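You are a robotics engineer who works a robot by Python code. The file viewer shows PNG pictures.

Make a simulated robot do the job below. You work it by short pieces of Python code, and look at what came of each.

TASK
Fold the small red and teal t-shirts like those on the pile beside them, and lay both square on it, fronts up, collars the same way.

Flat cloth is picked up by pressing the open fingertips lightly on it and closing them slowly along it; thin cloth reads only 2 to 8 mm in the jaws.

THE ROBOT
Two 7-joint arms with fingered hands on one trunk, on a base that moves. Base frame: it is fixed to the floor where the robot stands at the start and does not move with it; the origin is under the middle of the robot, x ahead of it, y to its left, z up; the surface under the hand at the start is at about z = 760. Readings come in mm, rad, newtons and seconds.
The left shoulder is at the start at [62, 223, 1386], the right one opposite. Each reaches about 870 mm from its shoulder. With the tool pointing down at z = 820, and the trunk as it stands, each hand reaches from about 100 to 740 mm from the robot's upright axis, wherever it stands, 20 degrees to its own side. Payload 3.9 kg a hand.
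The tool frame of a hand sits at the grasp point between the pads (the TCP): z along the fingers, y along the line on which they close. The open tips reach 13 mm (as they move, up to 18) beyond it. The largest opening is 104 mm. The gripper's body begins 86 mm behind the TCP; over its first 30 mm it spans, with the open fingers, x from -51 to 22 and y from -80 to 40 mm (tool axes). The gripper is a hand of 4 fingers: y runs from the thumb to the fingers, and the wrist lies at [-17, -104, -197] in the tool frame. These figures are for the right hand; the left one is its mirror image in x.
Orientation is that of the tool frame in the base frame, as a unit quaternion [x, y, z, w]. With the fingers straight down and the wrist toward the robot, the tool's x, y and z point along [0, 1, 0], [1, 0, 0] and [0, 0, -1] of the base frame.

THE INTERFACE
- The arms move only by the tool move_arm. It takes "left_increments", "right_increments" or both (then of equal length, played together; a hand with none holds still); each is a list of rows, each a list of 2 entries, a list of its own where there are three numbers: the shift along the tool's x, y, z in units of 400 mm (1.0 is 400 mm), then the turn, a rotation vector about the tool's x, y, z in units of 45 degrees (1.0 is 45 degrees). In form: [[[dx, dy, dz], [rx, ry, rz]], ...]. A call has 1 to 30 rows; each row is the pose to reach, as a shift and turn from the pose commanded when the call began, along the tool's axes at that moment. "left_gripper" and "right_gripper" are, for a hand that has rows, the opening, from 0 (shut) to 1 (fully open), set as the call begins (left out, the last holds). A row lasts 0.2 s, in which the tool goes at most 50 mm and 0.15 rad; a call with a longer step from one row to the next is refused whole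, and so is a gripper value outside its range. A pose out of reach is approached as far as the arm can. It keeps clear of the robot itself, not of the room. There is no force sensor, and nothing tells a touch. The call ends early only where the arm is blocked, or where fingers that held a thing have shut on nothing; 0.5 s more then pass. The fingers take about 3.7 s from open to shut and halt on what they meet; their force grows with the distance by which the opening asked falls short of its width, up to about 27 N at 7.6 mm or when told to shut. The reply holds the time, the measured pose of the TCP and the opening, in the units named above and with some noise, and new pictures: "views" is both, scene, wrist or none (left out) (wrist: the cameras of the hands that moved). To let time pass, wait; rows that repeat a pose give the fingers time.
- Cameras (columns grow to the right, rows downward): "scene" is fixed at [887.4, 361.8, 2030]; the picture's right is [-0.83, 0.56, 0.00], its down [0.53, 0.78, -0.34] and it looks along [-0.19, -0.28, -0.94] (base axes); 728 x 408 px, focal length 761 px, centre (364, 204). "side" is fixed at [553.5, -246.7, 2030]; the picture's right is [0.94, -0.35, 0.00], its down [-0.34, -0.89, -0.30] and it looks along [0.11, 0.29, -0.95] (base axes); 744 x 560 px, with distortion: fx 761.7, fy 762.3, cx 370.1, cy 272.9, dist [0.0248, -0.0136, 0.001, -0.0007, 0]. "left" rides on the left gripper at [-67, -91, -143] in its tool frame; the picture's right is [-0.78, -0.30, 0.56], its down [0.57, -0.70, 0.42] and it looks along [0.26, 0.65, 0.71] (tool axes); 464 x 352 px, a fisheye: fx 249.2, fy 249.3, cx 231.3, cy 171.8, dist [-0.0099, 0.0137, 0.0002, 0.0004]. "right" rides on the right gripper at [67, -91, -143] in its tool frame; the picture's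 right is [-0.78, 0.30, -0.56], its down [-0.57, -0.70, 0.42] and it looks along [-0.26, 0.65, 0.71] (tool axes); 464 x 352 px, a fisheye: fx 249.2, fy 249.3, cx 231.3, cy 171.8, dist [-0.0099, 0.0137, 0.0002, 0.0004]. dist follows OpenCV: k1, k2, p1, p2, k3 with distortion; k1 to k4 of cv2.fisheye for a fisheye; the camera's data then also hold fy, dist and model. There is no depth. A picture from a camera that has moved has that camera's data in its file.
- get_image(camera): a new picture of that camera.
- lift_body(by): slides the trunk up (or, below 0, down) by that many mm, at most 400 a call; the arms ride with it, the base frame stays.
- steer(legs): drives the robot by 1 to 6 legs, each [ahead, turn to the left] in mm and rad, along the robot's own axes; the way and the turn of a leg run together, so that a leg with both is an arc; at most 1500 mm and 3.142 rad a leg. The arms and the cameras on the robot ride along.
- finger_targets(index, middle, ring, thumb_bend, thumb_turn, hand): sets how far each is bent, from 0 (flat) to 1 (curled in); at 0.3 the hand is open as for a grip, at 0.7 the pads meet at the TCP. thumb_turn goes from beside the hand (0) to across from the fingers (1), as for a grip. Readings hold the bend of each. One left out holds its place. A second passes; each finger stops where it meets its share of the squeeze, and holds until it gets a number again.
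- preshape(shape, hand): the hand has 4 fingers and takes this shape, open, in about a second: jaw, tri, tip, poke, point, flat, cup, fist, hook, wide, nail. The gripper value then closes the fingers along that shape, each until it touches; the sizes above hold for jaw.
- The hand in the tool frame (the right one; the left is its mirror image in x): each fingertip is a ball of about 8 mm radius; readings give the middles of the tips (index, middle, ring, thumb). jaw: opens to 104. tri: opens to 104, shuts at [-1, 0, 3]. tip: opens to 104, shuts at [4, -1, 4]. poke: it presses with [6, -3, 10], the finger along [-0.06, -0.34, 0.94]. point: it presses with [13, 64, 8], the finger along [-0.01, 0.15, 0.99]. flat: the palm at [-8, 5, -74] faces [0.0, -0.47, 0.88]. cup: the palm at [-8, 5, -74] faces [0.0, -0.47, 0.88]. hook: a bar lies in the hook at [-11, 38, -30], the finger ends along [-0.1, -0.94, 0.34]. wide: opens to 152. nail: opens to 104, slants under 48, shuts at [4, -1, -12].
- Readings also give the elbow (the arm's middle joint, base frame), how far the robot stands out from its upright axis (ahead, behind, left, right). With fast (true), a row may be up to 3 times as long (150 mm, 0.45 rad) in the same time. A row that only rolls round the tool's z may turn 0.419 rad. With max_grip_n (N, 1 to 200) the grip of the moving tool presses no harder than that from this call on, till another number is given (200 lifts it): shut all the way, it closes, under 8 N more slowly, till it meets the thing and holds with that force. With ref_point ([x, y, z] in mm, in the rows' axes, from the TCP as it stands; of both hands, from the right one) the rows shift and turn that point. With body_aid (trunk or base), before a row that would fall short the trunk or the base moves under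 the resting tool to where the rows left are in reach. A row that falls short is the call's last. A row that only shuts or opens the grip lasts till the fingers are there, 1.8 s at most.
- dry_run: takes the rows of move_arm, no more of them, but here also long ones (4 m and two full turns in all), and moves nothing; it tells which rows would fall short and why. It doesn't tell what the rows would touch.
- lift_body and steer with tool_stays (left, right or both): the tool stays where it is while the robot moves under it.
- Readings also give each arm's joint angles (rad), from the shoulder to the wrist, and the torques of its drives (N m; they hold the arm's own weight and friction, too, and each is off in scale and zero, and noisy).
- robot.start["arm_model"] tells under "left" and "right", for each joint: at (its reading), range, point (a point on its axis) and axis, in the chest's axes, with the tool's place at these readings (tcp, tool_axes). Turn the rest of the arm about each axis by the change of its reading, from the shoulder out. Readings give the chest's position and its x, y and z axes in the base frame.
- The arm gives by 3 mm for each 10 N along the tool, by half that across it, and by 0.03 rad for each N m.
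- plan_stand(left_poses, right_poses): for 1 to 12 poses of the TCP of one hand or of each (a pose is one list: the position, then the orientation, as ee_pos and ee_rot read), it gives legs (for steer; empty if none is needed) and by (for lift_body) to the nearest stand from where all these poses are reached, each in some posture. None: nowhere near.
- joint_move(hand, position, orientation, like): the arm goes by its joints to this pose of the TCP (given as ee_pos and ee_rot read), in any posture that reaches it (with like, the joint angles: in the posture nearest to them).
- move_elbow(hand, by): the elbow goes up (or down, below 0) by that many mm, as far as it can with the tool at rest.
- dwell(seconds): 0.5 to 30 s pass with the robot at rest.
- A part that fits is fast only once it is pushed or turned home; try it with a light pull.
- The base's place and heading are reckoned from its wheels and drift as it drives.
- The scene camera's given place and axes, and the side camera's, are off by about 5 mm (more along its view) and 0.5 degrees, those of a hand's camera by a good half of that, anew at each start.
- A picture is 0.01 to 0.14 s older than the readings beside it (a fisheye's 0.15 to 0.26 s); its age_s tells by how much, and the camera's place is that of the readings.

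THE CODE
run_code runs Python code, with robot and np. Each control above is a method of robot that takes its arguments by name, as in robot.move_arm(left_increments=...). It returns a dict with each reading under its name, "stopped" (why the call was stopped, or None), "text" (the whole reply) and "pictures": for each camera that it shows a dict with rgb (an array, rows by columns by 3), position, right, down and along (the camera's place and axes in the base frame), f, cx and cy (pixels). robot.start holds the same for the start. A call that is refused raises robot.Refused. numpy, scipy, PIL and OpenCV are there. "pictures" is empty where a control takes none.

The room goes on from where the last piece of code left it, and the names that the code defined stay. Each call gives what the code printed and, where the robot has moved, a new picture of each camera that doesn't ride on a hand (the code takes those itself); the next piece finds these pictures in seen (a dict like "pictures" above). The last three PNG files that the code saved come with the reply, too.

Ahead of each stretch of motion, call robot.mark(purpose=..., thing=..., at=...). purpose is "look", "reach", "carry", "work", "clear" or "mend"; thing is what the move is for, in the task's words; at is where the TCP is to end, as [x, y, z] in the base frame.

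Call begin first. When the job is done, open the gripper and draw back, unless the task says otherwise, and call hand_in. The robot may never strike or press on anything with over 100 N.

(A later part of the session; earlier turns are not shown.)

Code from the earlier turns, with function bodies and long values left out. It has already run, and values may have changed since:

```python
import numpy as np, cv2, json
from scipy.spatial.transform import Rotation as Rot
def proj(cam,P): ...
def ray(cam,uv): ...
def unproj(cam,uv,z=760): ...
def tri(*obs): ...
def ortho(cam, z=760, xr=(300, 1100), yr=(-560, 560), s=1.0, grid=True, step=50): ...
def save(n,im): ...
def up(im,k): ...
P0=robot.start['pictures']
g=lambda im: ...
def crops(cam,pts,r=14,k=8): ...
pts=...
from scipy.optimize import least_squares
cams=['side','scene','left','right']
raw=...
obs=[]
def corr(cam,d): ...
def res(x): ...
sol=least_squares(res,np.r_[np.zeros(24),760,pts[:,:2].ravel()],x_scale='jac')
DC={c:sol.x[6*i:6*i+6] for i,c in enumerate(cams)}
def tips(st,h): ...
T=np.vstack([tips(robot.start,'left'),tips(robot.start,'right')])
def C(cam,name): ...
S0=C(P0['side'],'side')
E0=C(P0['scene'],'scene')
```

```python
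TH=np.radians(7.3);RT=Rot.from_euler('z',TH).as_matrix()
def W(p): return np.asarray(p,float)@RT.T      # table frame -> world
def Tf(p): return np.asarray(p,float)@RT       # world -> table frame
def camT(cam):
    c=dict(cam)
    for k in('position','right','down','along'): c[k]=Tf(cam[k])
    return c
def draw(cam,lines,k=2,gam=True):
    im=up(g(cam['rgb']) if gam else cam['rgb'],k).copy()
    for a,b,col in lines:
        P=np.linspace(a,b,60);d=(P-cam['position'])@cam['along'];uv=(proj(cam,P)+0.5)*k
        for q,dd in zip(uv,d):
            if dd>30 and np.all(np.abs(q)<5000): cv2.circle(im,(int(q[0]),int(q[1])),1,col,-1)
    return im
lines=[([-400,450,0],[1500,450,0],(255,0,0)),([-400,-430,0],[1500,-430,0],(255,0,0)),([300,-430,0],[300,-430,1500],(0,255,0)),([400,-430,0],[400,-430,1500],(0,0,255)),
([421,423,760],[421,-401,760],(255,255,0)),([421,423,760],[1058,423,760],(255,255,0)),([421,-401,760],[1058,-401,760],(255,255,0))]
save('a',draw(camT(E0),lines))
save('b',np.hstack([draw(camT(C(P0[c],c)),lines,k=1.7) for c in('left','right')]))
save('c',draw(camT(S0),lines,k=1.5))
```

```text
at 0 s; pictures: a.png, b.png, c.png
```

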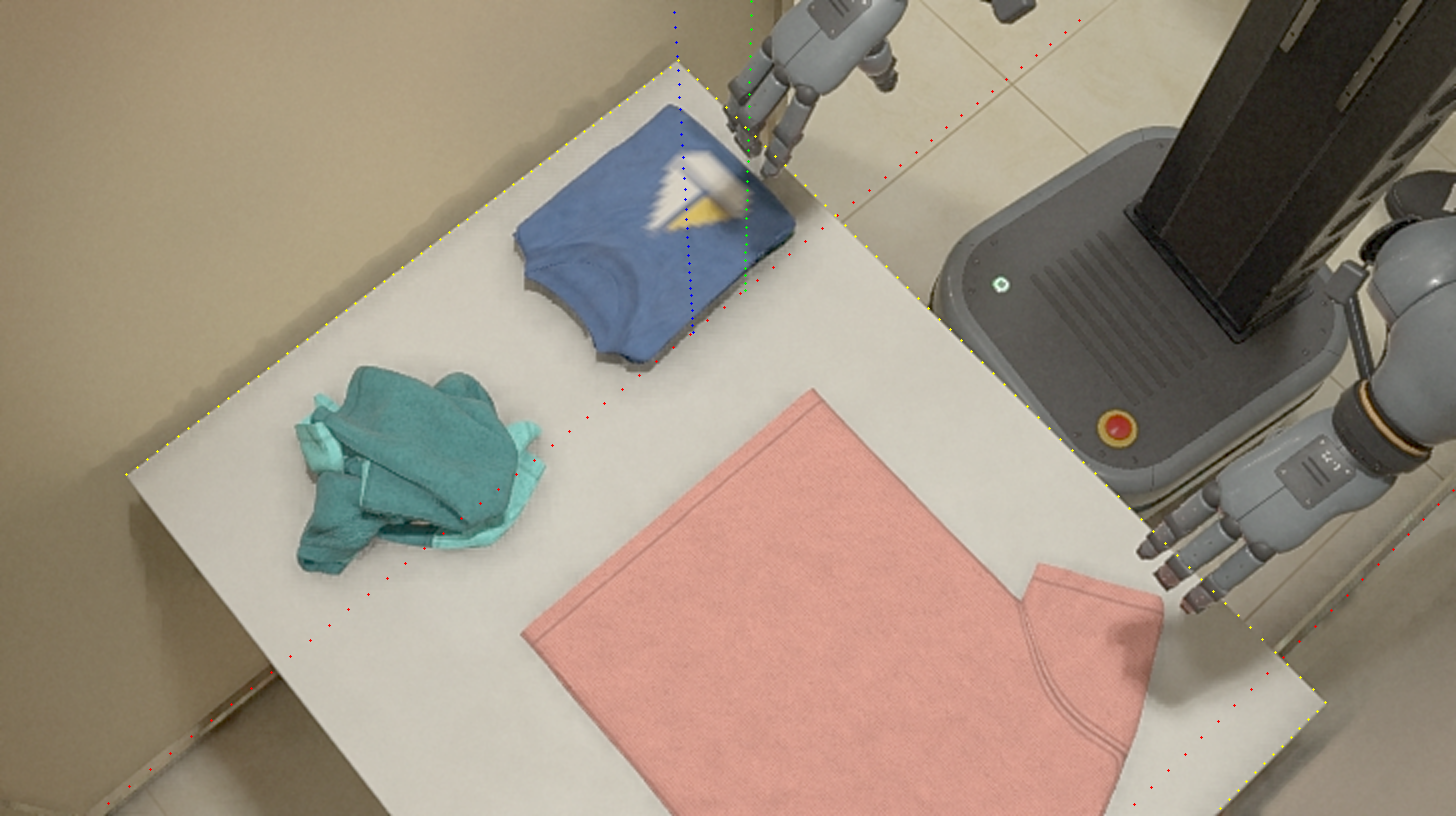

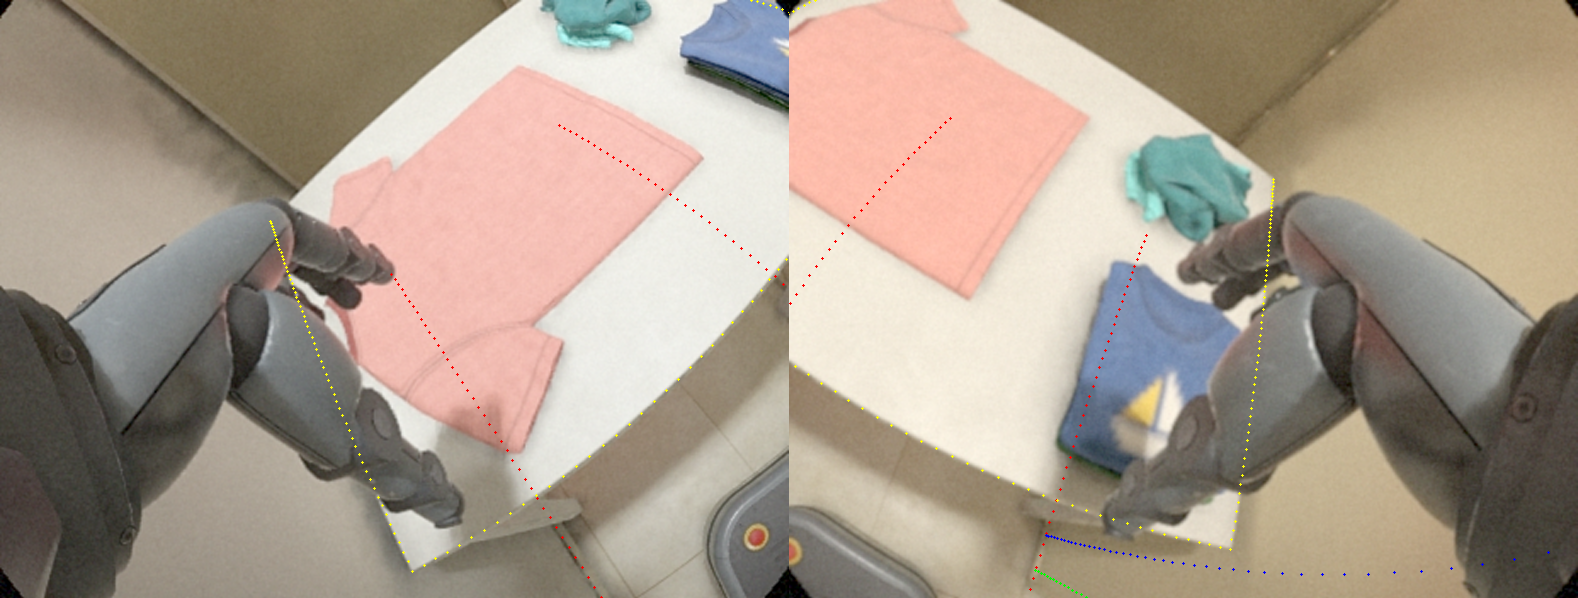

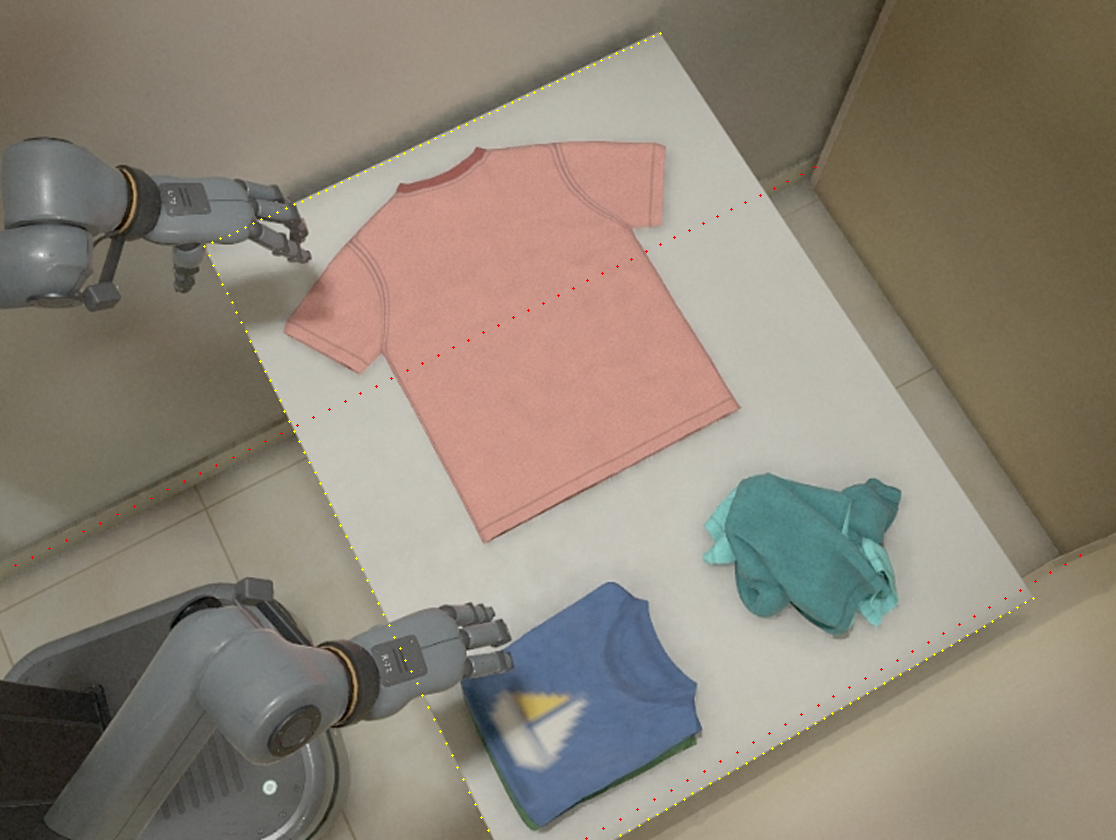

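```python
AM=robot.start['arm_model']
def fk(h,q):
    m=AM[h];R_=np.eye(3);t=np.zeros(3);P=[];A=[]
    for i in range(7):
        p=np.array(m['point'][i]);a=np.array(m['axis'][i]);a=a/np.linalg.norm(a)
        P.append(R_@p+t);A.append(R_@a)
        Ri=Rot.from_rotvec(a*(q[i]-m['at'][i])).as_matrix()
        t=R_@(p-Ri@p)+t;R_=R_@Ri
    return R_@np.array(m['tcp'])+t,R_@np.array(m['tool_axes']).T,np.array(P),np.array(A)
def ik(h,p,Rt,q0,iters=60,elbV=None):
    q=np.array(q0,float);lo,hi=np.array(AM[h]['range']).T
    for it in range(iters):
        x,R_,P,A=fk(h,q)
        e=np.r_[(p-x)/300,Rot.from_matrix(Rt@R_.T).as_rotvec()]
        J=np.vstack([np.cross(A,x-P).T/300,A.T])
        if elbV is not None:
            Je=np.zeros(7);Je[:3]=np.cross(A[:3],P[3]-P[:3])[:,1]/300
            J=np.vstack([J,0.1*Je]);e=np.r_[e,0.1*(elbV-P[3][1])/300]
        if np.linalg.norm(e)<1e-4:break
        dq=J.T@np.linalg.solve(J@J.T+1e-4*np.eye(len(e)),e);dq*=min(1,0.3/np.abs(dq).max())
        q=np.clip(q+dq,lo+0.03,hi-0.03)
    x,R_,P,A=fk(h,q)
    return q,np.linalg.norm(p-x),np.linalg.norm(Rot.from_matrix(Rt@R_.T).as_rotvec()),P
R0=np.array([[0,1,0],[1,0,0],[0,0,-1.]]).T
def ori(yaw=0,pitch=0,roll=0):
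    # yaw about up; pitch>0: fingertips swing forward (along tool y); roll about the closing line
    return Rot.from_euler('z',yaw,degrees=True).as_matrix()@Rot.from_euler('y',-pitch,degrees=True).as_matrix()@Rot.from_euler('x',roll,degrees=True).as_matrix()@R0
def test(h,p,o,bU=280,cz=1385,elbV=None):
    q,e,er,P=ik(h,np.array(p,float)-[bU,0,cz],ori(*o),AM[h]['at'],elbV=elbV,iters=120)
    print(h,p,o,'err %.0f %.2f'%(e,er),'q',np.round(q,2),'elb',np.round(P[3]+[bU,0,cz]),'wr',np.round(P[5]+[bU,0,cz]))
for bU,cz in((280,1385),(280,1300)):
    print(bU,cz)
    for h,p,o in [('left',[510,250,775],(0,)),('right',[580,-35,775],(0,)),('left',[770,250,790],(0,-25)),('right',[690,-35,790],(0,-25)),('left',[930,250,775],(0,)),('right',[860,-35,775],(0,)),
      ('left',[790,330,775],(0,)),('right',[650,330,775],(60,)),('right',[790,330,775],(90,)),('left',[650,330,775],(45,)),('left',[560,-190,830],(-45,)),('right',[560,-335,830],(0,)),('left',[670,-190,830],(-45,)),('right',[670,-335,830],(0,)),('right',[930,-310,790],(0,)),('left',[790,-190,790],(-40,))]:
        test(h,p,o,bU,cz)
r=robot.dry_run(left_increments=[[[0,0.2,0.3],[0,0,0]]]);print(r)
```

```text
280 1385
left [510, 250, 775] (0,) err 0 0.00 q [-0.88  0.17 -0.31  1.82 -0.24 -0.31  0.3 ] elb [ 133.  238. 1183.] wr [406. 267. 972.]
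right [580, -35, 775] (0,) err 0 0.00 q [-0.53  0.08 -0.76  1.52 -0.97 -0.67  1.15] elb [ 217. -218. 1124.] wr [476. -52. 972.]
left [770, 250, 790] (0, -25) err 0 0.00 q [ 0.17  0.35 -0.43  1.3   0.32 -1.13  0.37] elb [ 428.  308. 1118.] wr [ 759.  267. 1012.]
right [690, -35, 790] (0, -25) err 0 0.00 q [ 0.01 -0.02 -0.63  1.37 -0.14 -1.22  0.67] elb [ 377. -201. 1096.] wr [ 678.  -52. 1012.]
left [930, 250, 775] (0,) err 0 0.00 q [ 0.53  0.19 -0.38  0.59  0.16 -0.42  0.4 ] elb [ 528.  250. 1152.] wr [826. 267. 972.]
right [860, -35, 775] (0,) err 0 0.00 q [ 0.36 -0.07 -0.57  0.77 -0.46 -0.63  1.02] elb [ 472. -178. 1123.] wr [756. -52. 972.]
left [790, 330, 775] (0,) err 0 0.00 q [-0.04  0.37 -0.27  1.31  0.21 -0.56  0.26] elb [ 367.  322. 1112.] wr [686. 347. 972.]
right [650, 330, 775] (60,) err 293 0.21 q [ 0.6  -0.37 -1.84  0.06  1.62 -0.23 -0.45] elb [ 472.  -81. 1160.] wr [661.   0. 873.]
right [790, 330, 775] (90,) err 224 0.23 q [ 0.75 -0.23 -1.51  0.51  1.55 -0.59 -0.81] elb [ 526. -108. 1177.] wr [704.  73. 932.]
left [650, 330, 775] (45,) err 0 0.00 q [-0.43 -0.09 -0.03  1.54 -0.71 -0.71  1.09] elb [ 258.  192. 1110.] wr [564. 268. 972.]
left [560, -190, 830] (-45,) err 0 0.00 q [-0.25 -0.11 -1.11  1.39 -0.51 -0.77  0.42] elb [ 295.  163. 1106.] wr [ 498. -104. 1027.]
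right [560, -335, 830] (0,) err 0 0.00 q [-0.79  0.56 -0.26  1.97  0.   -0.44  0.46] elb [ 155. -350. 1202.] wr [ 456. -352. 1027.]
left [670, -190, 830] (-45,) err 0 0.00 q [ 0.1  -0.15 -1.02  1.21 -0.23 -0.77  0.39] elb [ 392.  155. 1105.] wr [ 608. -104. 1027.]
right [670, -335, 830] (0,) err 0 0.00 q [-0.46  0.53 -0.26  1.83  0.14 -0.62  0.38] elb [ 240. -356. 1149.] wr [ 566. -352. 1027.]
right [930, -310, 790] (0,) err 0 0.00 q [ 0.5   0.3  -0.35  0.69  0.36 -0.47  0.21] elb [ 522. -283. 1154.] wr [ 826. -327.  987.]
left [790, -190, 790] (-40,) err 0 0.00 q [ 0.62 -0.37 -0.94  0.37 -0.02 -0.39  0.56] elb [ 500.   80. 1176.] wr [ 721. -110.  987.]
280 1300
left [510, 250, 775] (0,) err 0 0.00 q [-1.02  0.27 -0.34  2.15 -0.21 -0.49  0.31] elb [ 101.  255. 1137.] wr [406. 267. 972.]
right [580, -35, 775] (0,) err 0 0.00 q [-0.59  0.17 -0.86  1.86 -0.83 -0.89  0.97] elb [ 197. -238. 1050.] wr [476. -52. 972.]
left [770, 250, 790] (0, -25) err 0 0.00 q [ 0.13  0.43 -0.38  1.61  0.36 -1.37  0.41] elb [ 416.  331. 1038.] wr [ 759.  267. 1012.]
right [690, -35, 790] (0, -25) err 0 0.00 q [-0.03 -0.01 -0.63  1.66 -0.15 -1.47  0.62] elb [ 366. -202. 1011.] wr [ 678.  -52. 1012.]
left [930, 250, 775] (0,) err 0 0.00 q [ 0.37  0.3  -0.36  1.12  0.18 -0.76  0.41] elb [ 487.  290. 1050.] wr [826. 267. 972.]
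right [860, -35, 775] (0,) err 0 0.00 q [ 0.25 -0.02 -0.57  1.21 -0.33 -0.92  0.8 ] elb [ 447. -198. 1026.] wr [756. -52. 972.]
left [790, 330, 775] (0,) err 0 0.00 q [-0.12  0.45 -0.23  1.65  0.24 -0.8   0.28] elb [ 343.  344. 1036.] wr [686. 347. 972.]
right [650, 330, 775] (60,) err 3 0.00 q [ 0.67 -0.37 -1.47  0.77  0.26 -0.64  0.62] elb [ 494.  -76. 1090.] wr [614. 229. 970.]
right [790, 330, 775] (90,) err 151 0.16 q [ 0.99 -0.37 -1.36  0.26  1.64 -0.68 -0.92] elb [ 545.  -59. 1145.] wr [774. 105. 933.]
left [650, 330, 775] (45,) err 0 0.00 q [-0.52 -0.   -0.14  1.87 -0.57 -0.96  0.99] elb [ 230.  211. 1034.] wr [564. 268. 972.]
left [560, -190, 830] (-45,) err 0 0.00 q [-0.22 -0.06 -1.2   1.68 -0.44 -1.03  0.38] elb [ 299.  178. 1017.] wr [ 498. -104. 1027.]
right [560, -335, 830] (0,) err 0 0.00 q [-0.92  0.6  -0.15  2.28  0.13 -0.62  0.38] elb [ 130. -355. 1150.] wr [ 456. -352. 1027.]
left [670, -190, 830] (-45,) err 0 0.00 q [ 0.12 -0.09 -1.06  1.52 -0.16 -1.03  0.37] elb [ 398.  172. 1018.] wr [ 608. -104. 1027.]
right [670, -335, 830] (0,) err 0 0.00 q [-0.54  0.54 -0.15  2.12  0.23 -0.85  0.32] elb [ 220. -360. 1076.] wr [ 566. -352. 1027.]
right [930, -310, 790] (0,) err 0 0.00 q [ 0.35  0.35 -0.24  1.15  0.29 -0.79  0.23] elb [ 483. -308. 1054.] wr [ 826. -327.  987.]
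left [790, -190, 790] (-40,) err 0 0.00 q [ 0.46 -0.19 -0.91  1.01  0.   -0.8   0.42] elb [ 483.  135. 1054.] wr [ 721. -110.  987.]
{'stopped': None, 'text': 'every row is in reach\nleft fingertips at the last pose, as now bent (base frame): [[566.0, 298.0, 855.0], [567.0, 321.0, 854.0], [567.0, 345.0, 858.0], [447.0, 310.0, 857.0]]', 'every row is in reach': '', 'left fingertips at the last pose, as now bent (base frame)': [[566.0, 298.0, 855.0], [567.0, 321.0, 854.0], [567.0, 345.0, 858.0], [447.0, 310.0, 857.0]], 'pictures': {}}
at 0 s; pictures: scene, side
```

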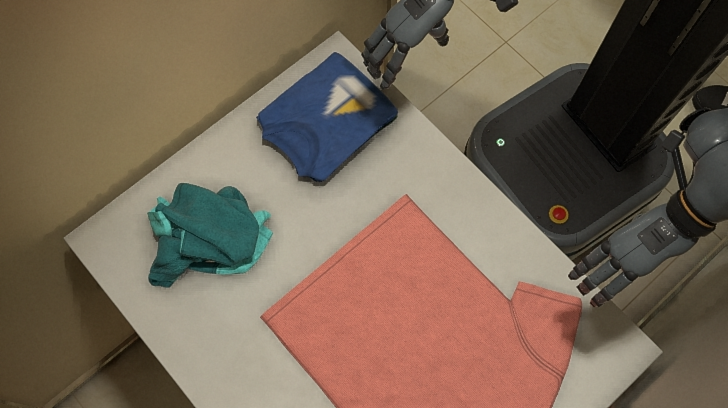

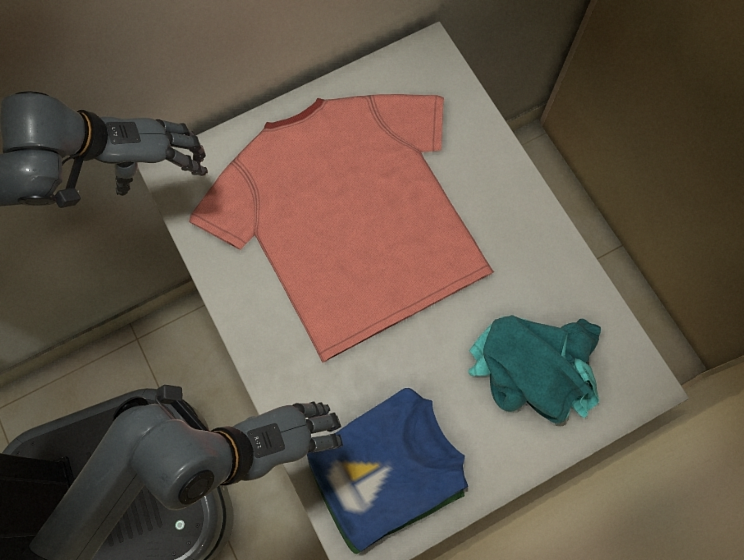

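```python
robot.mark(purpose='reach',thing='red t-shirt',at=[float(v) for v in W([700,311,920])])
r=robot.steer(legs=[[40,0.129],[225,0]]);print(r['text'])
r=robot.lift_body(by=-55);print(r['text'])
st=r
PL=robot.get_image(camera='left');PR=robot.get_image(camera='right')
print(PL.keys())
save('hands',np.hstack([up(PL['pictures']['left']['rgb'],1.6),up(PR['pictures']['right']['rgb'],1.6)]))
```

```text
time_s: 2.5
left_ee_pos: [644.0, 400.2, 979.7]
left_ee_rot: [0.657, 0.754, -0.003, 0.003]
left_opening: 103.7
left_shape: jaw
left_bend: [0.3, 0.3, 0.3, 0.3, 0.98]
left_fingertips: [[-11.9, 59.1, 3.4], [11.5, 60.3, 3.9], [34.9, 60.3, -0.1], [-0.1, -59.9, 0.7]]
left_joint angles: [-0.408, 0.524, -0.136, 2.229, 0.251, -1.089, 0.337]
left_joint torques: [3.91, 3.88, 4.35, 7.75, -1.09, 0.84, 0.04]
left_elbow: [193.9, 386.8, 1145.0]
right_ee_pos: [755.0, -8.9, 987.3]
right_ee_rot: [0.655, 0.756, 0.001, 0.001]
right_opening: 103.7
right_shape: jaw
right_bend: [0.3, 0.3, 0.3, 0.3, 0.98]
right_fingertips: [[11.2, 58.4, 3.8], [-9.8, 59.2, 3.8], [-35.0, 60.0, -0.6], [-0.2, -59.5, 0.6]]
right_joint angles: [-0.101, 0.152, -0.557, 2.019, -0.257, -1.304, 0.555]
right_joint torques: [5.7, -1.97, 1.28, 8.69, -1.34, 0.98, 0.01]
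right_elbow: [365.8, -206.9, 1095.8]
trunk travel left (down, up): [-837.0, 103.0]
robot x, y, heading: [268.0, 33.5, 0.138]
stands out: [560.0, 240.0, 430.0, 320.0]
chest position: [263.4, 32.7, 1384.6]
chest axes: [[0.9904, 0.1384, 0.0029], [-0.1384, 0.9904, 0.0], [-0.0029, -0.0004, 1.0]]
time_s: 3.7
left_ee_pos: [647.3, 400.8, 924.0]
left_ee_rot: [0.657, 0.754, -0.004, 0.003]
left_opening: 103.7
left_shape: jaw
left_bend: [0.3, 0.3, 0.3, 0.3, 0.98]
left_fingertips: [[-11.9, 59.1, 3.4], [11.5, 60.3, 3.9], [34.9, 60.3, -0.1], [-0.1, -59.9, 0.7]]
left_joint angles: [-0.408, 0.524, -0.136, 2.227, 0.253, -1.089, 0.335]
left_joint torques: [3.34, 4.06, 4.2, 7.59, -1.05, 0.84, -0.02]
left_elbow: [195.1, 387.1, 1089.9]
right_ee_pos: [758.3, -8.0, 931.7]
right_ee_rot: [0.655, 0.756, 0.0, 0.0]
right_opening: 103.7
right_shape: jaw
right_bend: [0.3, 0.3, 0.3, 0.3, 0.98]
right_fingertips: [[11.2, 58.4, 3.8], [-9.8, 59.2, 3.8], [-35.0, 60.0, -0.6], [-0.2, -59.5, 0.6]]
right_joint angles: [-0.099, 0.15, -0.557, 2.019, -0.257, -1.306, 0.557]
right_joint torques: [5.21, -2.68, 1.42, 8.31, -1.29, 1.0, 0.02]
right_elbow: [367.0, -207.2, 1041.0]
trunk travel left (down, up): [-782.0, 158.0]
robot x, y, heading: [268.3, 33.5, 0.136]
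stands out: [560.0, 240.0, 430.0, 320.0]
chest position: [267.3, 33.6, 1329.8]
chest axes: [[0.9904, 0.1383, 0.0], [-0.1383, 0.9904, -0.0001], [0.0, 0.0001, 1.0]]
dict_keys(['stopped', 'text', 'taken', 'pictures'])
at 4 s; pictures: scene, side, hands.png
```

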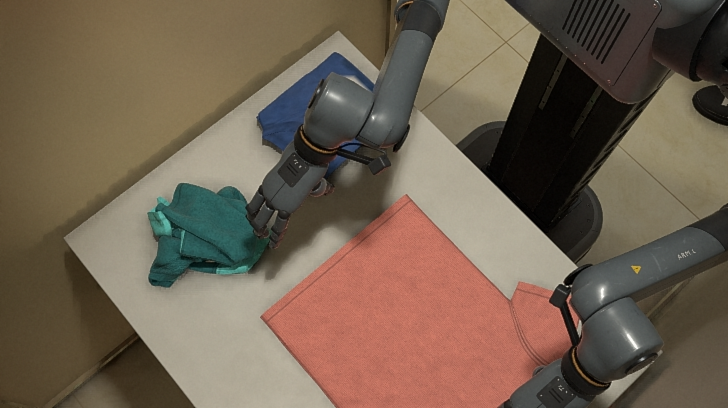

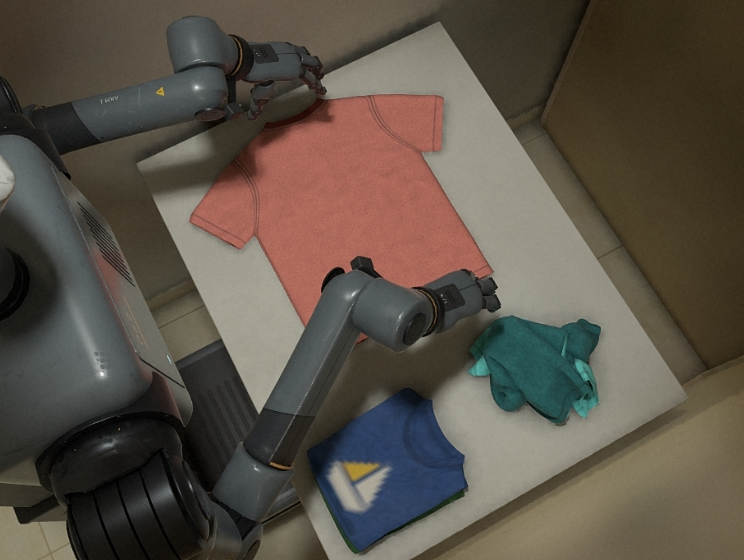

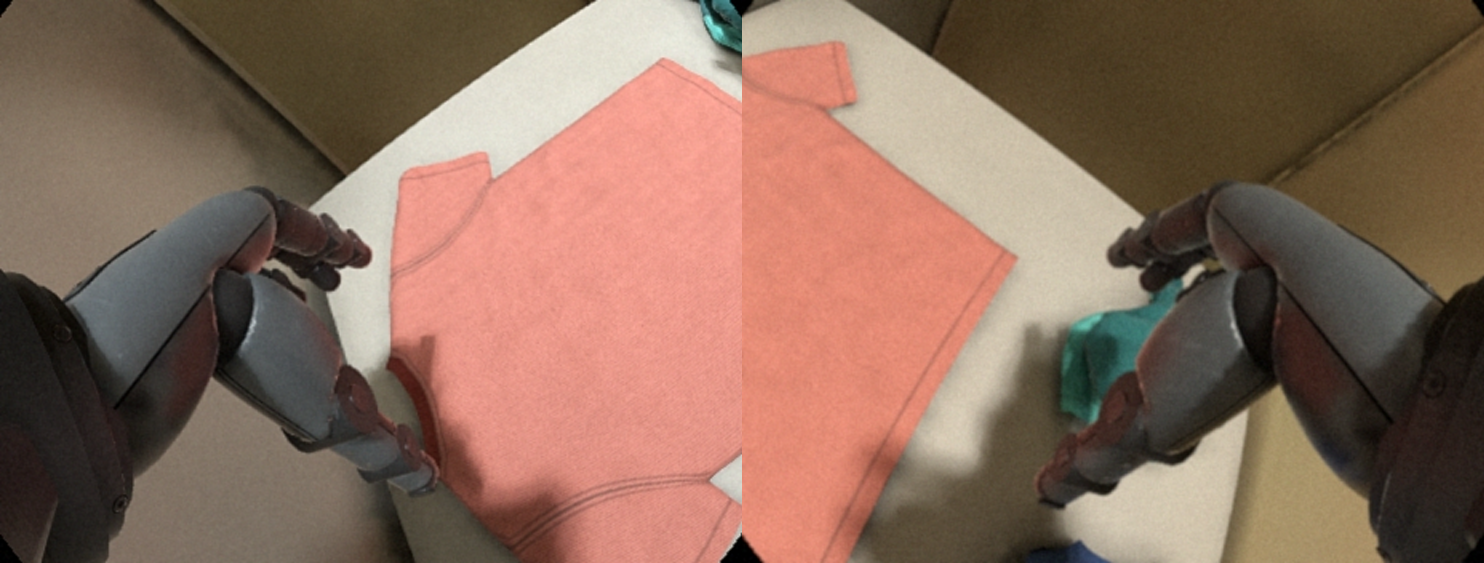

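```python
def redmask(im):
    f=im.astype(float);return ((f[...,0]-f[...,1])/(f[...,0]+f[...,1]+1)>0.12)
XR=(420,1020);YR=(-150,430)
ref=ortho(camT(S0),z=763,xr=XR,yr=YR,s=1.25,grid=False)
cn=max(cv2.findContours(redmask(cv2.GaussianBlur(ref,(3,3),0)).astype(np.uint8),cv2.RETR_EXTERNAL,cv2.CHAIN_APPROX_NONE)[0],key=cv2.contourArea)
ims=[]
for h,Pp in(('left',PL),('right',PR)):
    im=ortho(camT(Pp['pictures'][h]),z=763,xr=XR,yr=YR,s=1.25).copy();cv2.drawContours(im,[cn],-1,(0,0,255),1);ims.append(im)
save('ov',np.hstack(ims))
T=np.vstack([tips(st,'left'),tips(st,'right')])
save('c',np.vstack([crops(C(seen[c],c),proj(C(seen[c],c),T),r=12,k=7) for c in ['side','scene']]))
```

```text
at 4 s; pictures: ov.png, c.png
```

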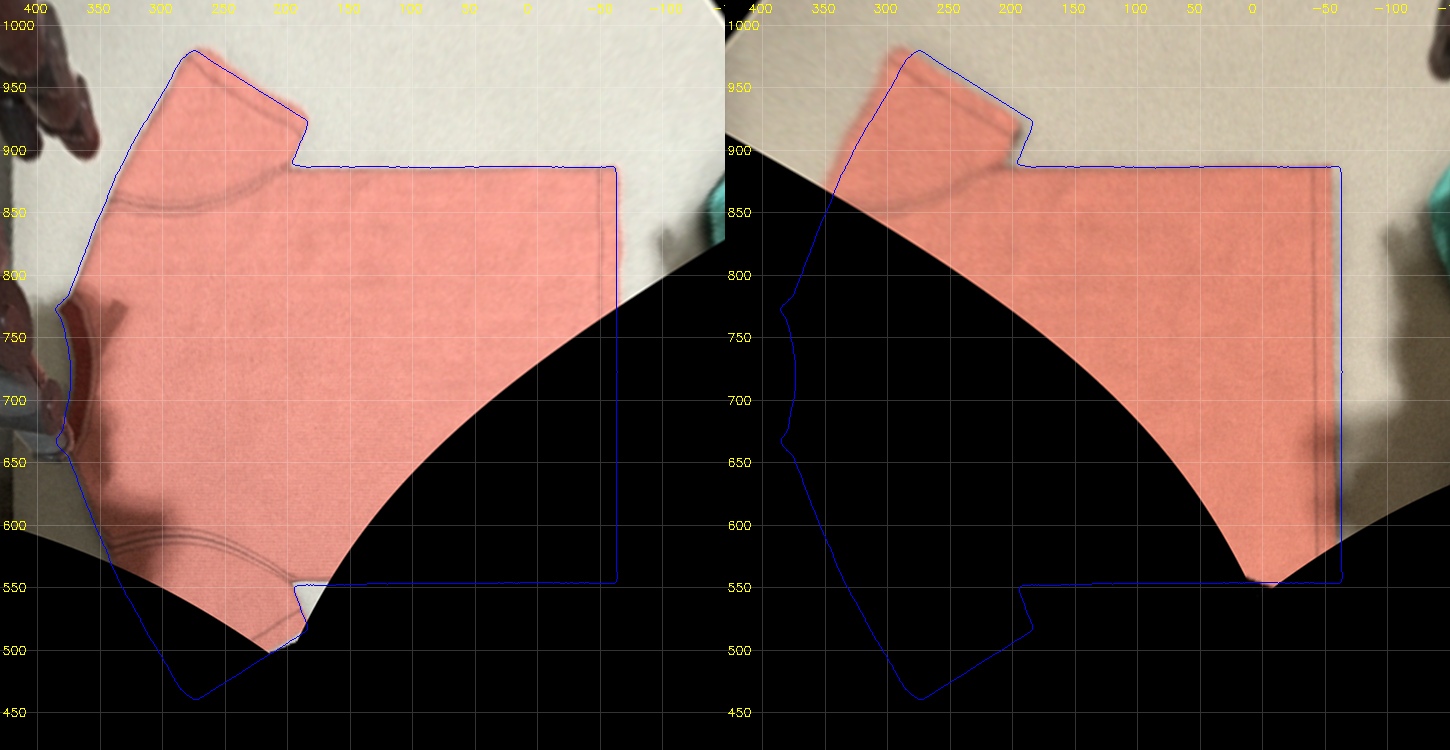

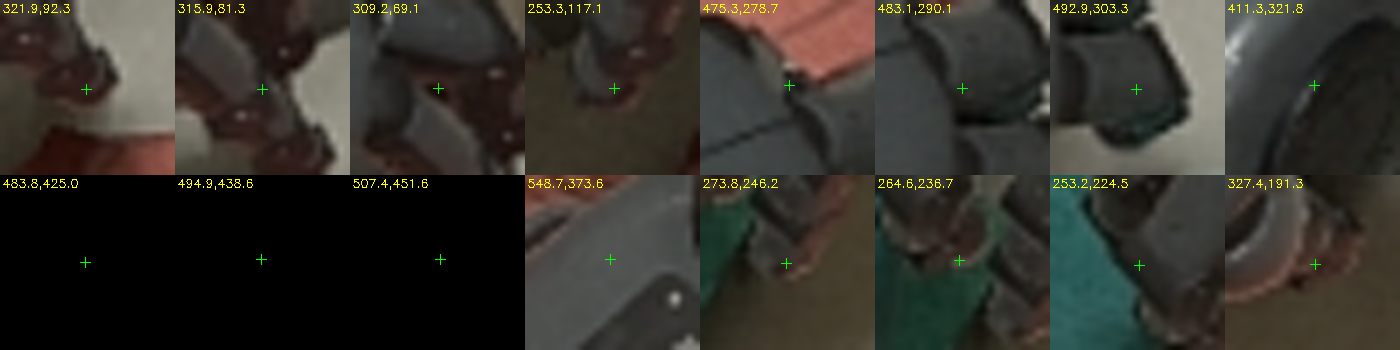

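```python
from scipy.interpolate import CubicSpline, PchipInterpolator
from scipy.spatial.transform import Slerp
HS=('left','right')
def meas(s,h): return Tf(s[h+'_ee_pos']),RT.T@Rot.from_quat(s[h+'_ee_rot']).as_matrix()
CMD={h:meas(st,h) for h in HS}
LOG=[]
def eul(R_):
    a=Rot.from_matrix(R_@R0.T).as_euler('ZYX',degrees=True);return np.array([a[0],-a[1],a[2]])
def show(s,full=False):
    print('t',s['time_s'],'stopped',s['stopped'],'chest z',s['chest position'][2])
    for h in HS:
        p,R_=meas(s,h)
        print(h,np.round(p,1),np.round(eul(R_),1),'d',np.round(p-CMD[h][0],1),'open',s[h+'_opening'],'elb',np.round(Tf(s[h+'_elbow'])),'bend',s[h+'_bend'])
        if full: print('   tips',s[h+'_fingertips'],'tq',s[h+'_joint torques'],'q',s[h+'_joint angles'])
def sync(hs=HS):
    for h in hs: CMD[h]=meas(st,h)
def spl(h,wps,n,ease=True,ts=None):
    # wps: [(pos,(yaw,pitch,roll))...]; smooth path from the commanded pose, n rows
    P=np.array([np.r_[CMD[h][0],eul(CMD[h][1])]]+[np.r_[p,(list(o)+[0,0,0])[:3]] for p,o in wps],float)
    if ts is None:
        d=np.maximum(np.linalg.norm(np.diff(P[:,:3],axis=0),axis=1),5.5*np.linalg.norm(np.diff(P[:,3:],axis=0),axis=1))+1e-3
        s=np.r_[0,np.cumsum(d)]/d.sum()
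    else: s=np.r_[0,ts]
    f=PchipInterpolator(s,P);u=np.arange(1,n+1)/n
    if ease:
        v=np.minimum(1,np.minimum(np.arange(n)+0.7,n-np.arange(n)-0.3)/2.5);u=np.cumsum(v)/v.sum()
    return [(q[:3],ori(*q[3:])) for q in f(np.clip(u,0,1))]
def incs(h,rows):
    p0,Ra=CMD[h]
    return [[[float(v) for v in Ra.T@(p-p0)/400],[float(v) for v in Rot.from_matrix(Ra.T@R_).as_rotvec()/(np.pi/4)]] for p,R_ in rows]
HC={}
def go(L=None,R=None,lg=None,rg=None,dry=False,full=False,views=None,**kw):
    global st
    a={}
    if L is not None:a['left_increments']=incs('left',L)
    if R is not None:a['right_increments']=incs('right',R)
    if dry: print(robot.dry_run(**a)['text']);return
    if lg is not None:a['left_gripper']=lg
    if rg is not None:a['right_gripper']=rg
    if views:a['views']=views
    r=robot.move_arm(**a,**kw);st=r;LOG.append({k:v for k,v in r.items() if k!='pictures'})
    if L is not None:CMD['left']=L[-1]
    if R is not None:CMD['right']=R[-1]
    show(r,full)
    if r['stopped']: print(r['text'][:600])
    return r
def mark(purpose,thing,at): robot.mark(purpose=purpose,thing=thing,at=[round(float(v),1) for v in W(at)])
def hc(hs=HS,k=1.6,name='hands',gam=False):
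    ims=[]
    for h in hs:
        HC[h]=camT(robot.get_image(camera=h)['pictures'][h]);ims.append(up(g(HC[h]['rgb']) if gam else HC[h]['rgb'],k))
    if name: save(name,np.hstack(ims))
def fx(name): return camT(C(robot.get_image(camera=name)['pictures'][name],name))
mark('reach','red t-shirt',[505,258,800])
Lp=spl('left',[([505,258,800],(0,))],12);Rp=spl('right',[([585,-34,800],(0,))],12)
go(Lp,Rp,dry=True)
go(Lp[:5],Rp[:5],lg=0.38,rg=0.38,full=True)
if Tf(st['left_elbow'])[1]<368:
    go(Lp[5:],Rp[5:],full=True)
hc()
```

```text
every row is in reach
left fingertips at the last pose, as now bent (base frame): [[527.0, 316.0, 797.0], [525.0, 339.0, 796.0], [522.0, 362.0, 800.0], [408.0, 312.0, 799.0]]
right fingertips at the last pose, as now bent (base frame): [[641.0, 59.0, 796.0], [644.0, 37.0, 795.0], [648.0, 13.0, 799.0], [524.0, 32.0, 798.0]]
t 5.3 stopped None chest z 1329.5
left [617.3 292.  873.7] [ 0.2 -0.  -0.5] d [-0.6 -0.4 -0.8] open 37.8 elb [ 167.  324. 1112.] bend [0.58, 0.56, 0.55, 0.56, 1.0]
   tips [[-9.3, 24.6, 3.9], [11.8, 27.4, 2.7], [32.0, 28.8, 0.1], [0.6, -26.4, 1.6]] tq [0.53, 3.28, 3.16, 7.78, -0.88, 0.8, -0.02] q [-0.672, 0.443, -0.222, 2.26, 0.08, -0.874, 0.319]
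right [684.1 -76.7 878.3] [ 0.9 -0.   0. ] d [-0.7 -0.5 -0.8] open 38.2 elb [ 281. -267. 1048.] bend [0.57, 0.56, 0.54, 0.55, 1.0]
   tips [[8.7, 24.3, 3.8], [-11.3, 27.0, 2.6], [-32.6, 27.9, 0.3], [-0.3, -26.2, 1.7]] tq [3.39, -2.2, 0.9, 9.15, -1.29, 0.67, -0.07] q [-0.272, 0.223, -0.728, 2.011, -0.424, -1.164, 0.742]
t 7.4 stopped None chest z 1330.1
left [504.3 257.5 799.7] [-0.3  0.1  0.2] d [-0.7 -0.5 -0.3] open 39.7 elb [  95.  258. 1160.] bend [0.55, 0.55, 0.55, 0.55, 1.0]
   tips [[-9.8, 27.1, 4.3], [11.8, 27.4, 2.7], [32.0, 28.8, 0.1], [0.1, -29.4, 2.8]] tq [-4.39, 2.0, 1.1, 7.12, -0.92, 0.82, -0.01] q [-0.984, 0.283, -0.328, 2.133, -0.173, -0.49, 0.278]
right [584.3 -34.3 799.6] [-0.1  0.1 -0.1] d [-0.7 -0.3 -0.4] open 39.7 elb [ 215. -258. 1069.] bend [0.55, 0.55, 0.54, 0.54, 1.0]
   tips [[9.6, 27.1, 4.1], [-11.0, 27.3, 4.3], [-32.6, 27.9, 0.3], [0.5, -28.7, 3.6]] tq [0.74, -2.98, -1.95, 8.61, -1.27, 0.53, -0.08] q [-0.487, 0.225, -0.89, 1.829, -0.777, -0.944, 1.051]
at 7 s; pictures: scene, side, hands.png
```

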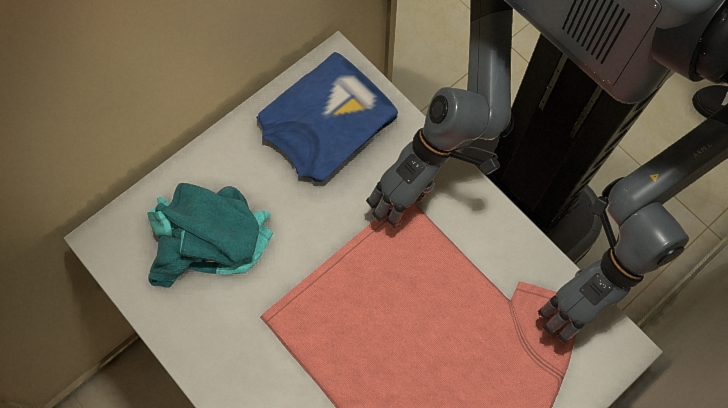

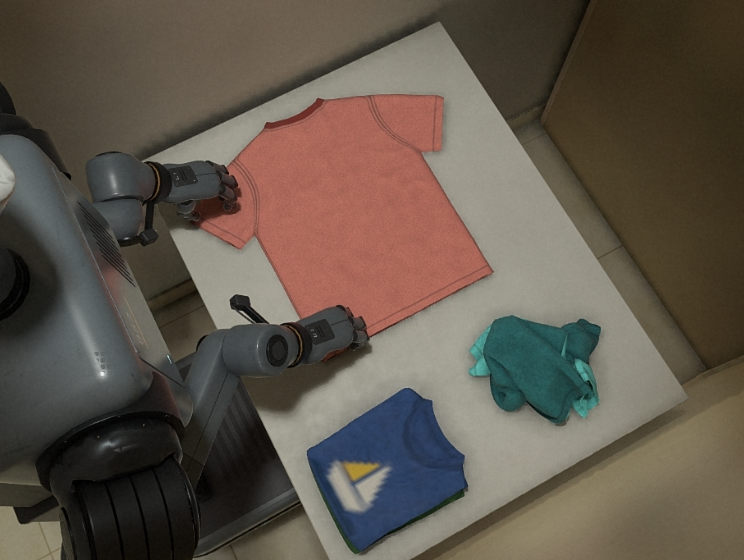

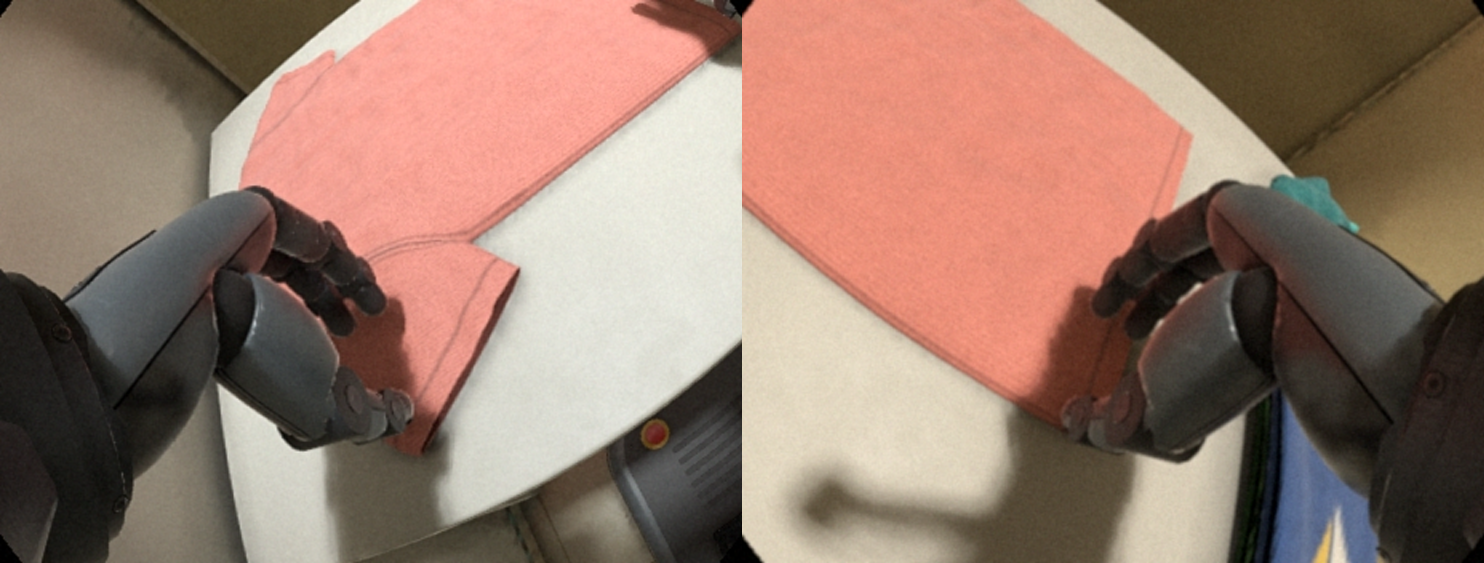

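```python
def tipsT(s,h): return Tf(tips(s,h))
def ov(cam,z,xr,yr,s=3,hs=HS,step=20,gam=False):
    im=ortho(cam,z=z,xr=xr,yr=yr,s=s,step=step).copy()
    if gam: im=g(im)
    for h in hs:
        for t in tipsT(st,h): cv2.circle(im,(int((yr[1]-t[1])*s),int((xr[1]-t[0])*s)),int(8*s),(0,255,0),1)
    return im
save('ov',np.hstack([ov(HC['left'],764,(430,650),(130,350)),ov(HC['right'],764,(480,700),(-100,120))]))
mark('reach','red t-shirt',[505,258,775])
for z in (780,776):
    go(spl('left',[([505,258,z],(0,))],3 if z==780 else 1),spl('right',[([585,-34,z],(0,))],3 if z==780 else 1),full=True)
hc()
```

```text
t 8.3 stopped None chest z 1330.1
left [505.  257.8 779.7] [-0.2 -0.1  0.1] d [-0.  -0.2 -0.3] open 39.7 elb [ 101.  254. 1150.] bend [0.55, 0.55, 0.55, 0.55, 1.0]
   tips [[-9.8, 27.1, 4.3], [11.8, 27.4, 2.7], [32.0, 28.8, 0.1], [0.1, -29.4, 2.8]] tq [-4.04, 1.49, 1.41, 7.26, -0.83, 0.81, 0.01] q [-0.951, 0.262, -0.323, 2.059, -0.175, -0.456, 0.276]
right [584.4 -34.8 779.5] [-0.1  0.1 -0.1] d [-0.6 -0.8 -0.5] open 39.7 elb [ 220. -257. 1067.] bend [0.55, 0.55, 0.54, 0.54, 1.0]
   tips [[9.6, 27.1, 4.1], [-11.0, 27.3, 4.3], [-32.6, 27.9, 0.3], [0.5, -28.7, 3.6]] tq [0.86, -4.12, -1.57, 8.27, -1.34, 0.6, 0.01] q [-0.471, 0.218, -0.878, 1.758, -0.794, -0.897, 1.093]
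t 8.8 stopped None chest z 1330.1
left [504.2 258.7 775.4] [-0.2 -0.1  0.1] d [-0.8  0.7 -0.6] open 39.7 elb [ 102.  254. 1149.] bend [0.55, 0.55, 0.55, 0.55, 1.0]
   tips [[-9.8, 27.1, 4.3], [11.8, 27.4, 2.7], [32.0, 28.8, 0.1], [0.1, -29.4, 2.8]] tq [-3.84, 1.52, 1.25, 7.32, -0.76, 0.79, 0.0] q [-0.946, 0.258, -0.321, 2.044, -0.173, -0.445, 0.276]
right [584.5 -34.7 775.6] [-0.1  0.1 -0.1] d [-0.5 -0.7 -0.4] open 39.7 elb [ 221. -257. 1066.] bend [0.55, 0.55, 0.54, 0.54, 1.0]
   tips [[9.6, 27.1, 4.1], [-11.2, 27.0, 2.7], [-32.6, 27.9, 0.3], [0.5, -28.7, 3.6]] tq [0.58, -4.04, -1.79, 8.27, -1.39, 0.62, 0.01] q [-0.469, 0.215, -0.876, 1.742, -0.798, -0.888, 1.103]
at 9 s; pictures: scene, side, ov.png, hands.png
```

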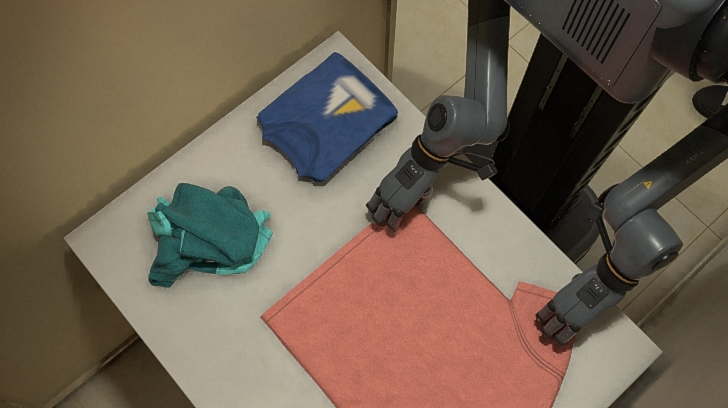

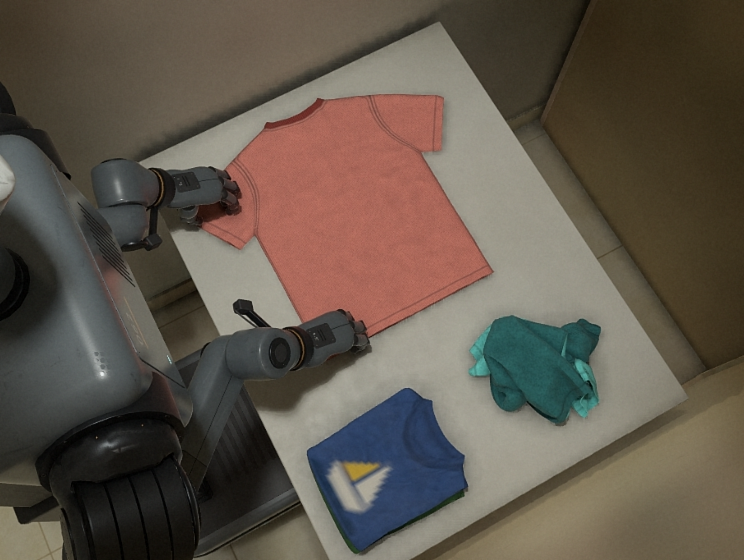

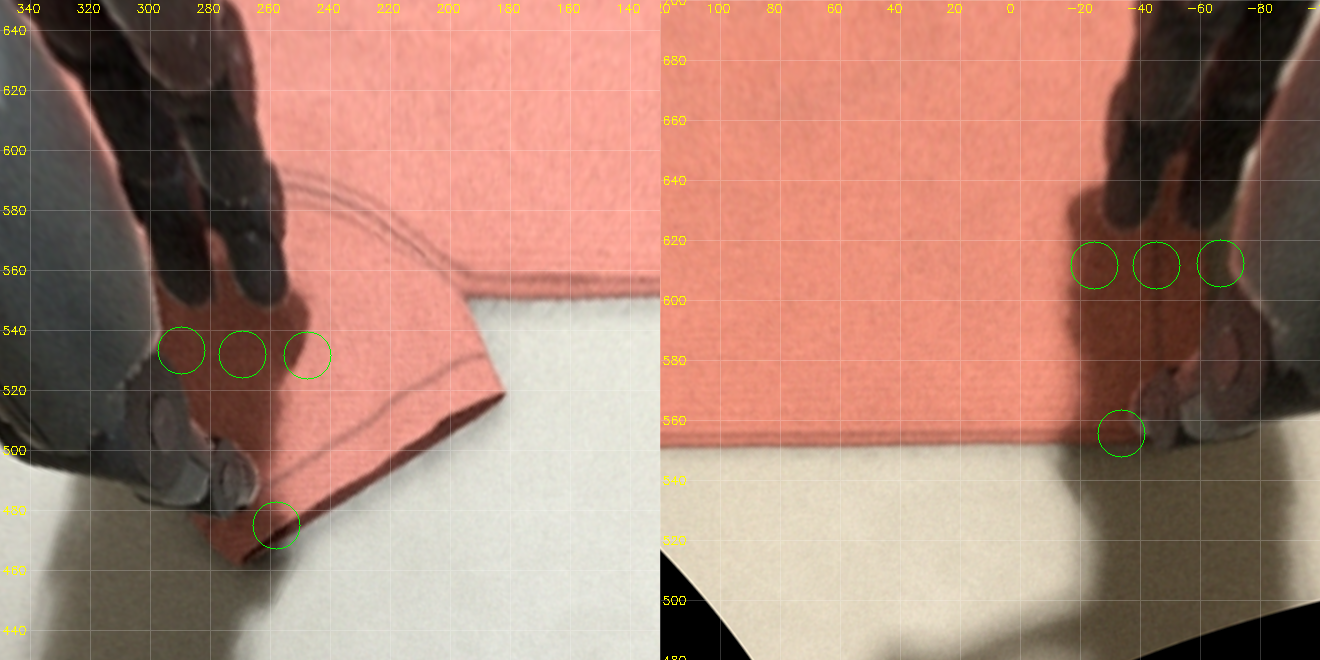

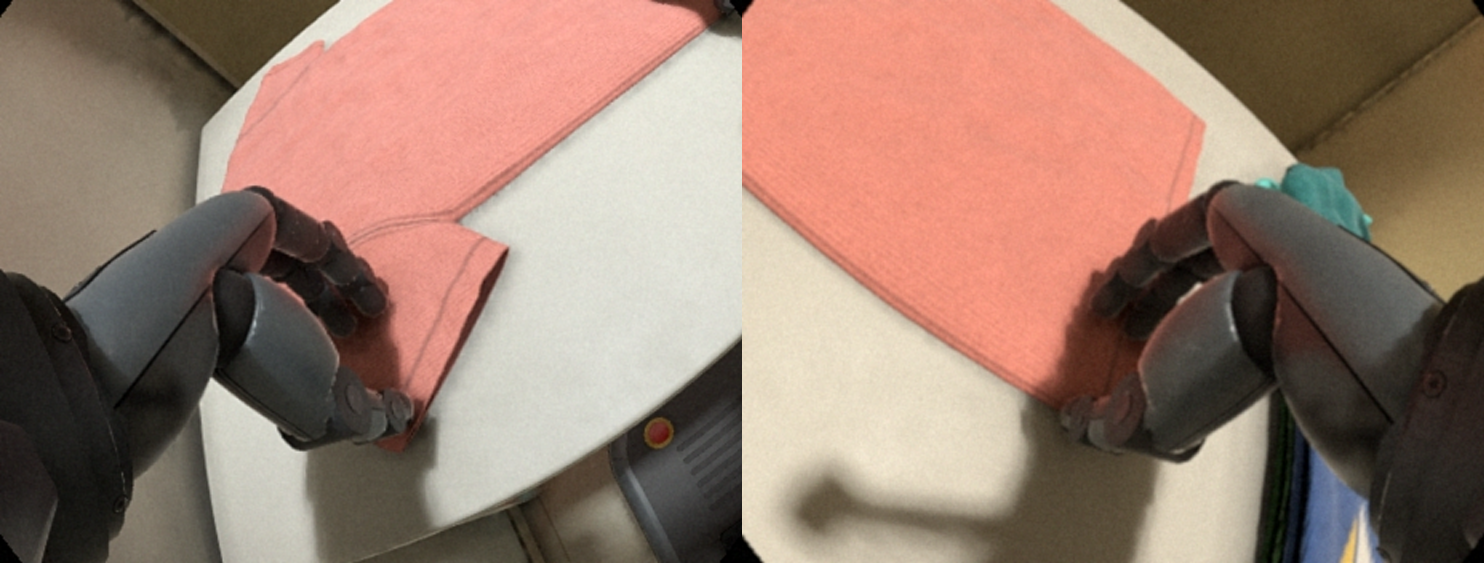

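```python
go(spl('left',[([505,259,772],(0,))],1),spl('right',[([585,-34,772],(0,))],1),full=True)
def zoomhands(name='hands',k=4):
    ims=[]
    for h in HS:
        HC[h]=camT(robot.get_image(camera=h)['pictures'][h]);im=HC[h]['rgb']
        ims.append(up(g(im[130:320,160:340] if h=='left' else im[130:320,124:304]),k))
    save(name,np.hstack(ims))
zoomhands()
```

```text
t 9.4 stopped None chest z 1330.3
left [504.9 258.6 773.2] [-0.2  0.1  0.1] d [-0.1 -0.4  1.2] open 39.9 elb [ 104.  254. 1147.] bend [0.55, 0.55, 0.55, 0.55, 1.0]
   tips [[-9.8, 27.1, 4.3], [11.8, 27.4, 2.7], [32.0, 28.8, 0.1], [0.1, -29.4, 2.8]] tq [-3.96, 2.48, 1.38, 5.88, -0.68, 0.35, -0.01] q [-0.939, 0.258, -0.319, 2.032, -0.171, -0.44, 0.276]
right [585.  -34.4 774.3] [-0.1  0.5 -0. ] d [-0.  -0.4  2.3] open 39.7 elb [ 221. -256. 1066.] bend [0.56, 0.56, 0.54, 0.54, 1.0]
   tips [[9.6, 27.1, 4.1], [-11.2, 27.0, 2.7], [-32.6, 27.9, 0.3], [0.5, -28.7, 3.6]] tq [-0.22, -2.41, -1.61, 5.77, -0.63, 0.37, -0.04] q [-0.466, 0.213, -0.874, 1.731, -0.806, -0.88, 1.114]
at 9 s; pictures: scene, side, hands.png
```

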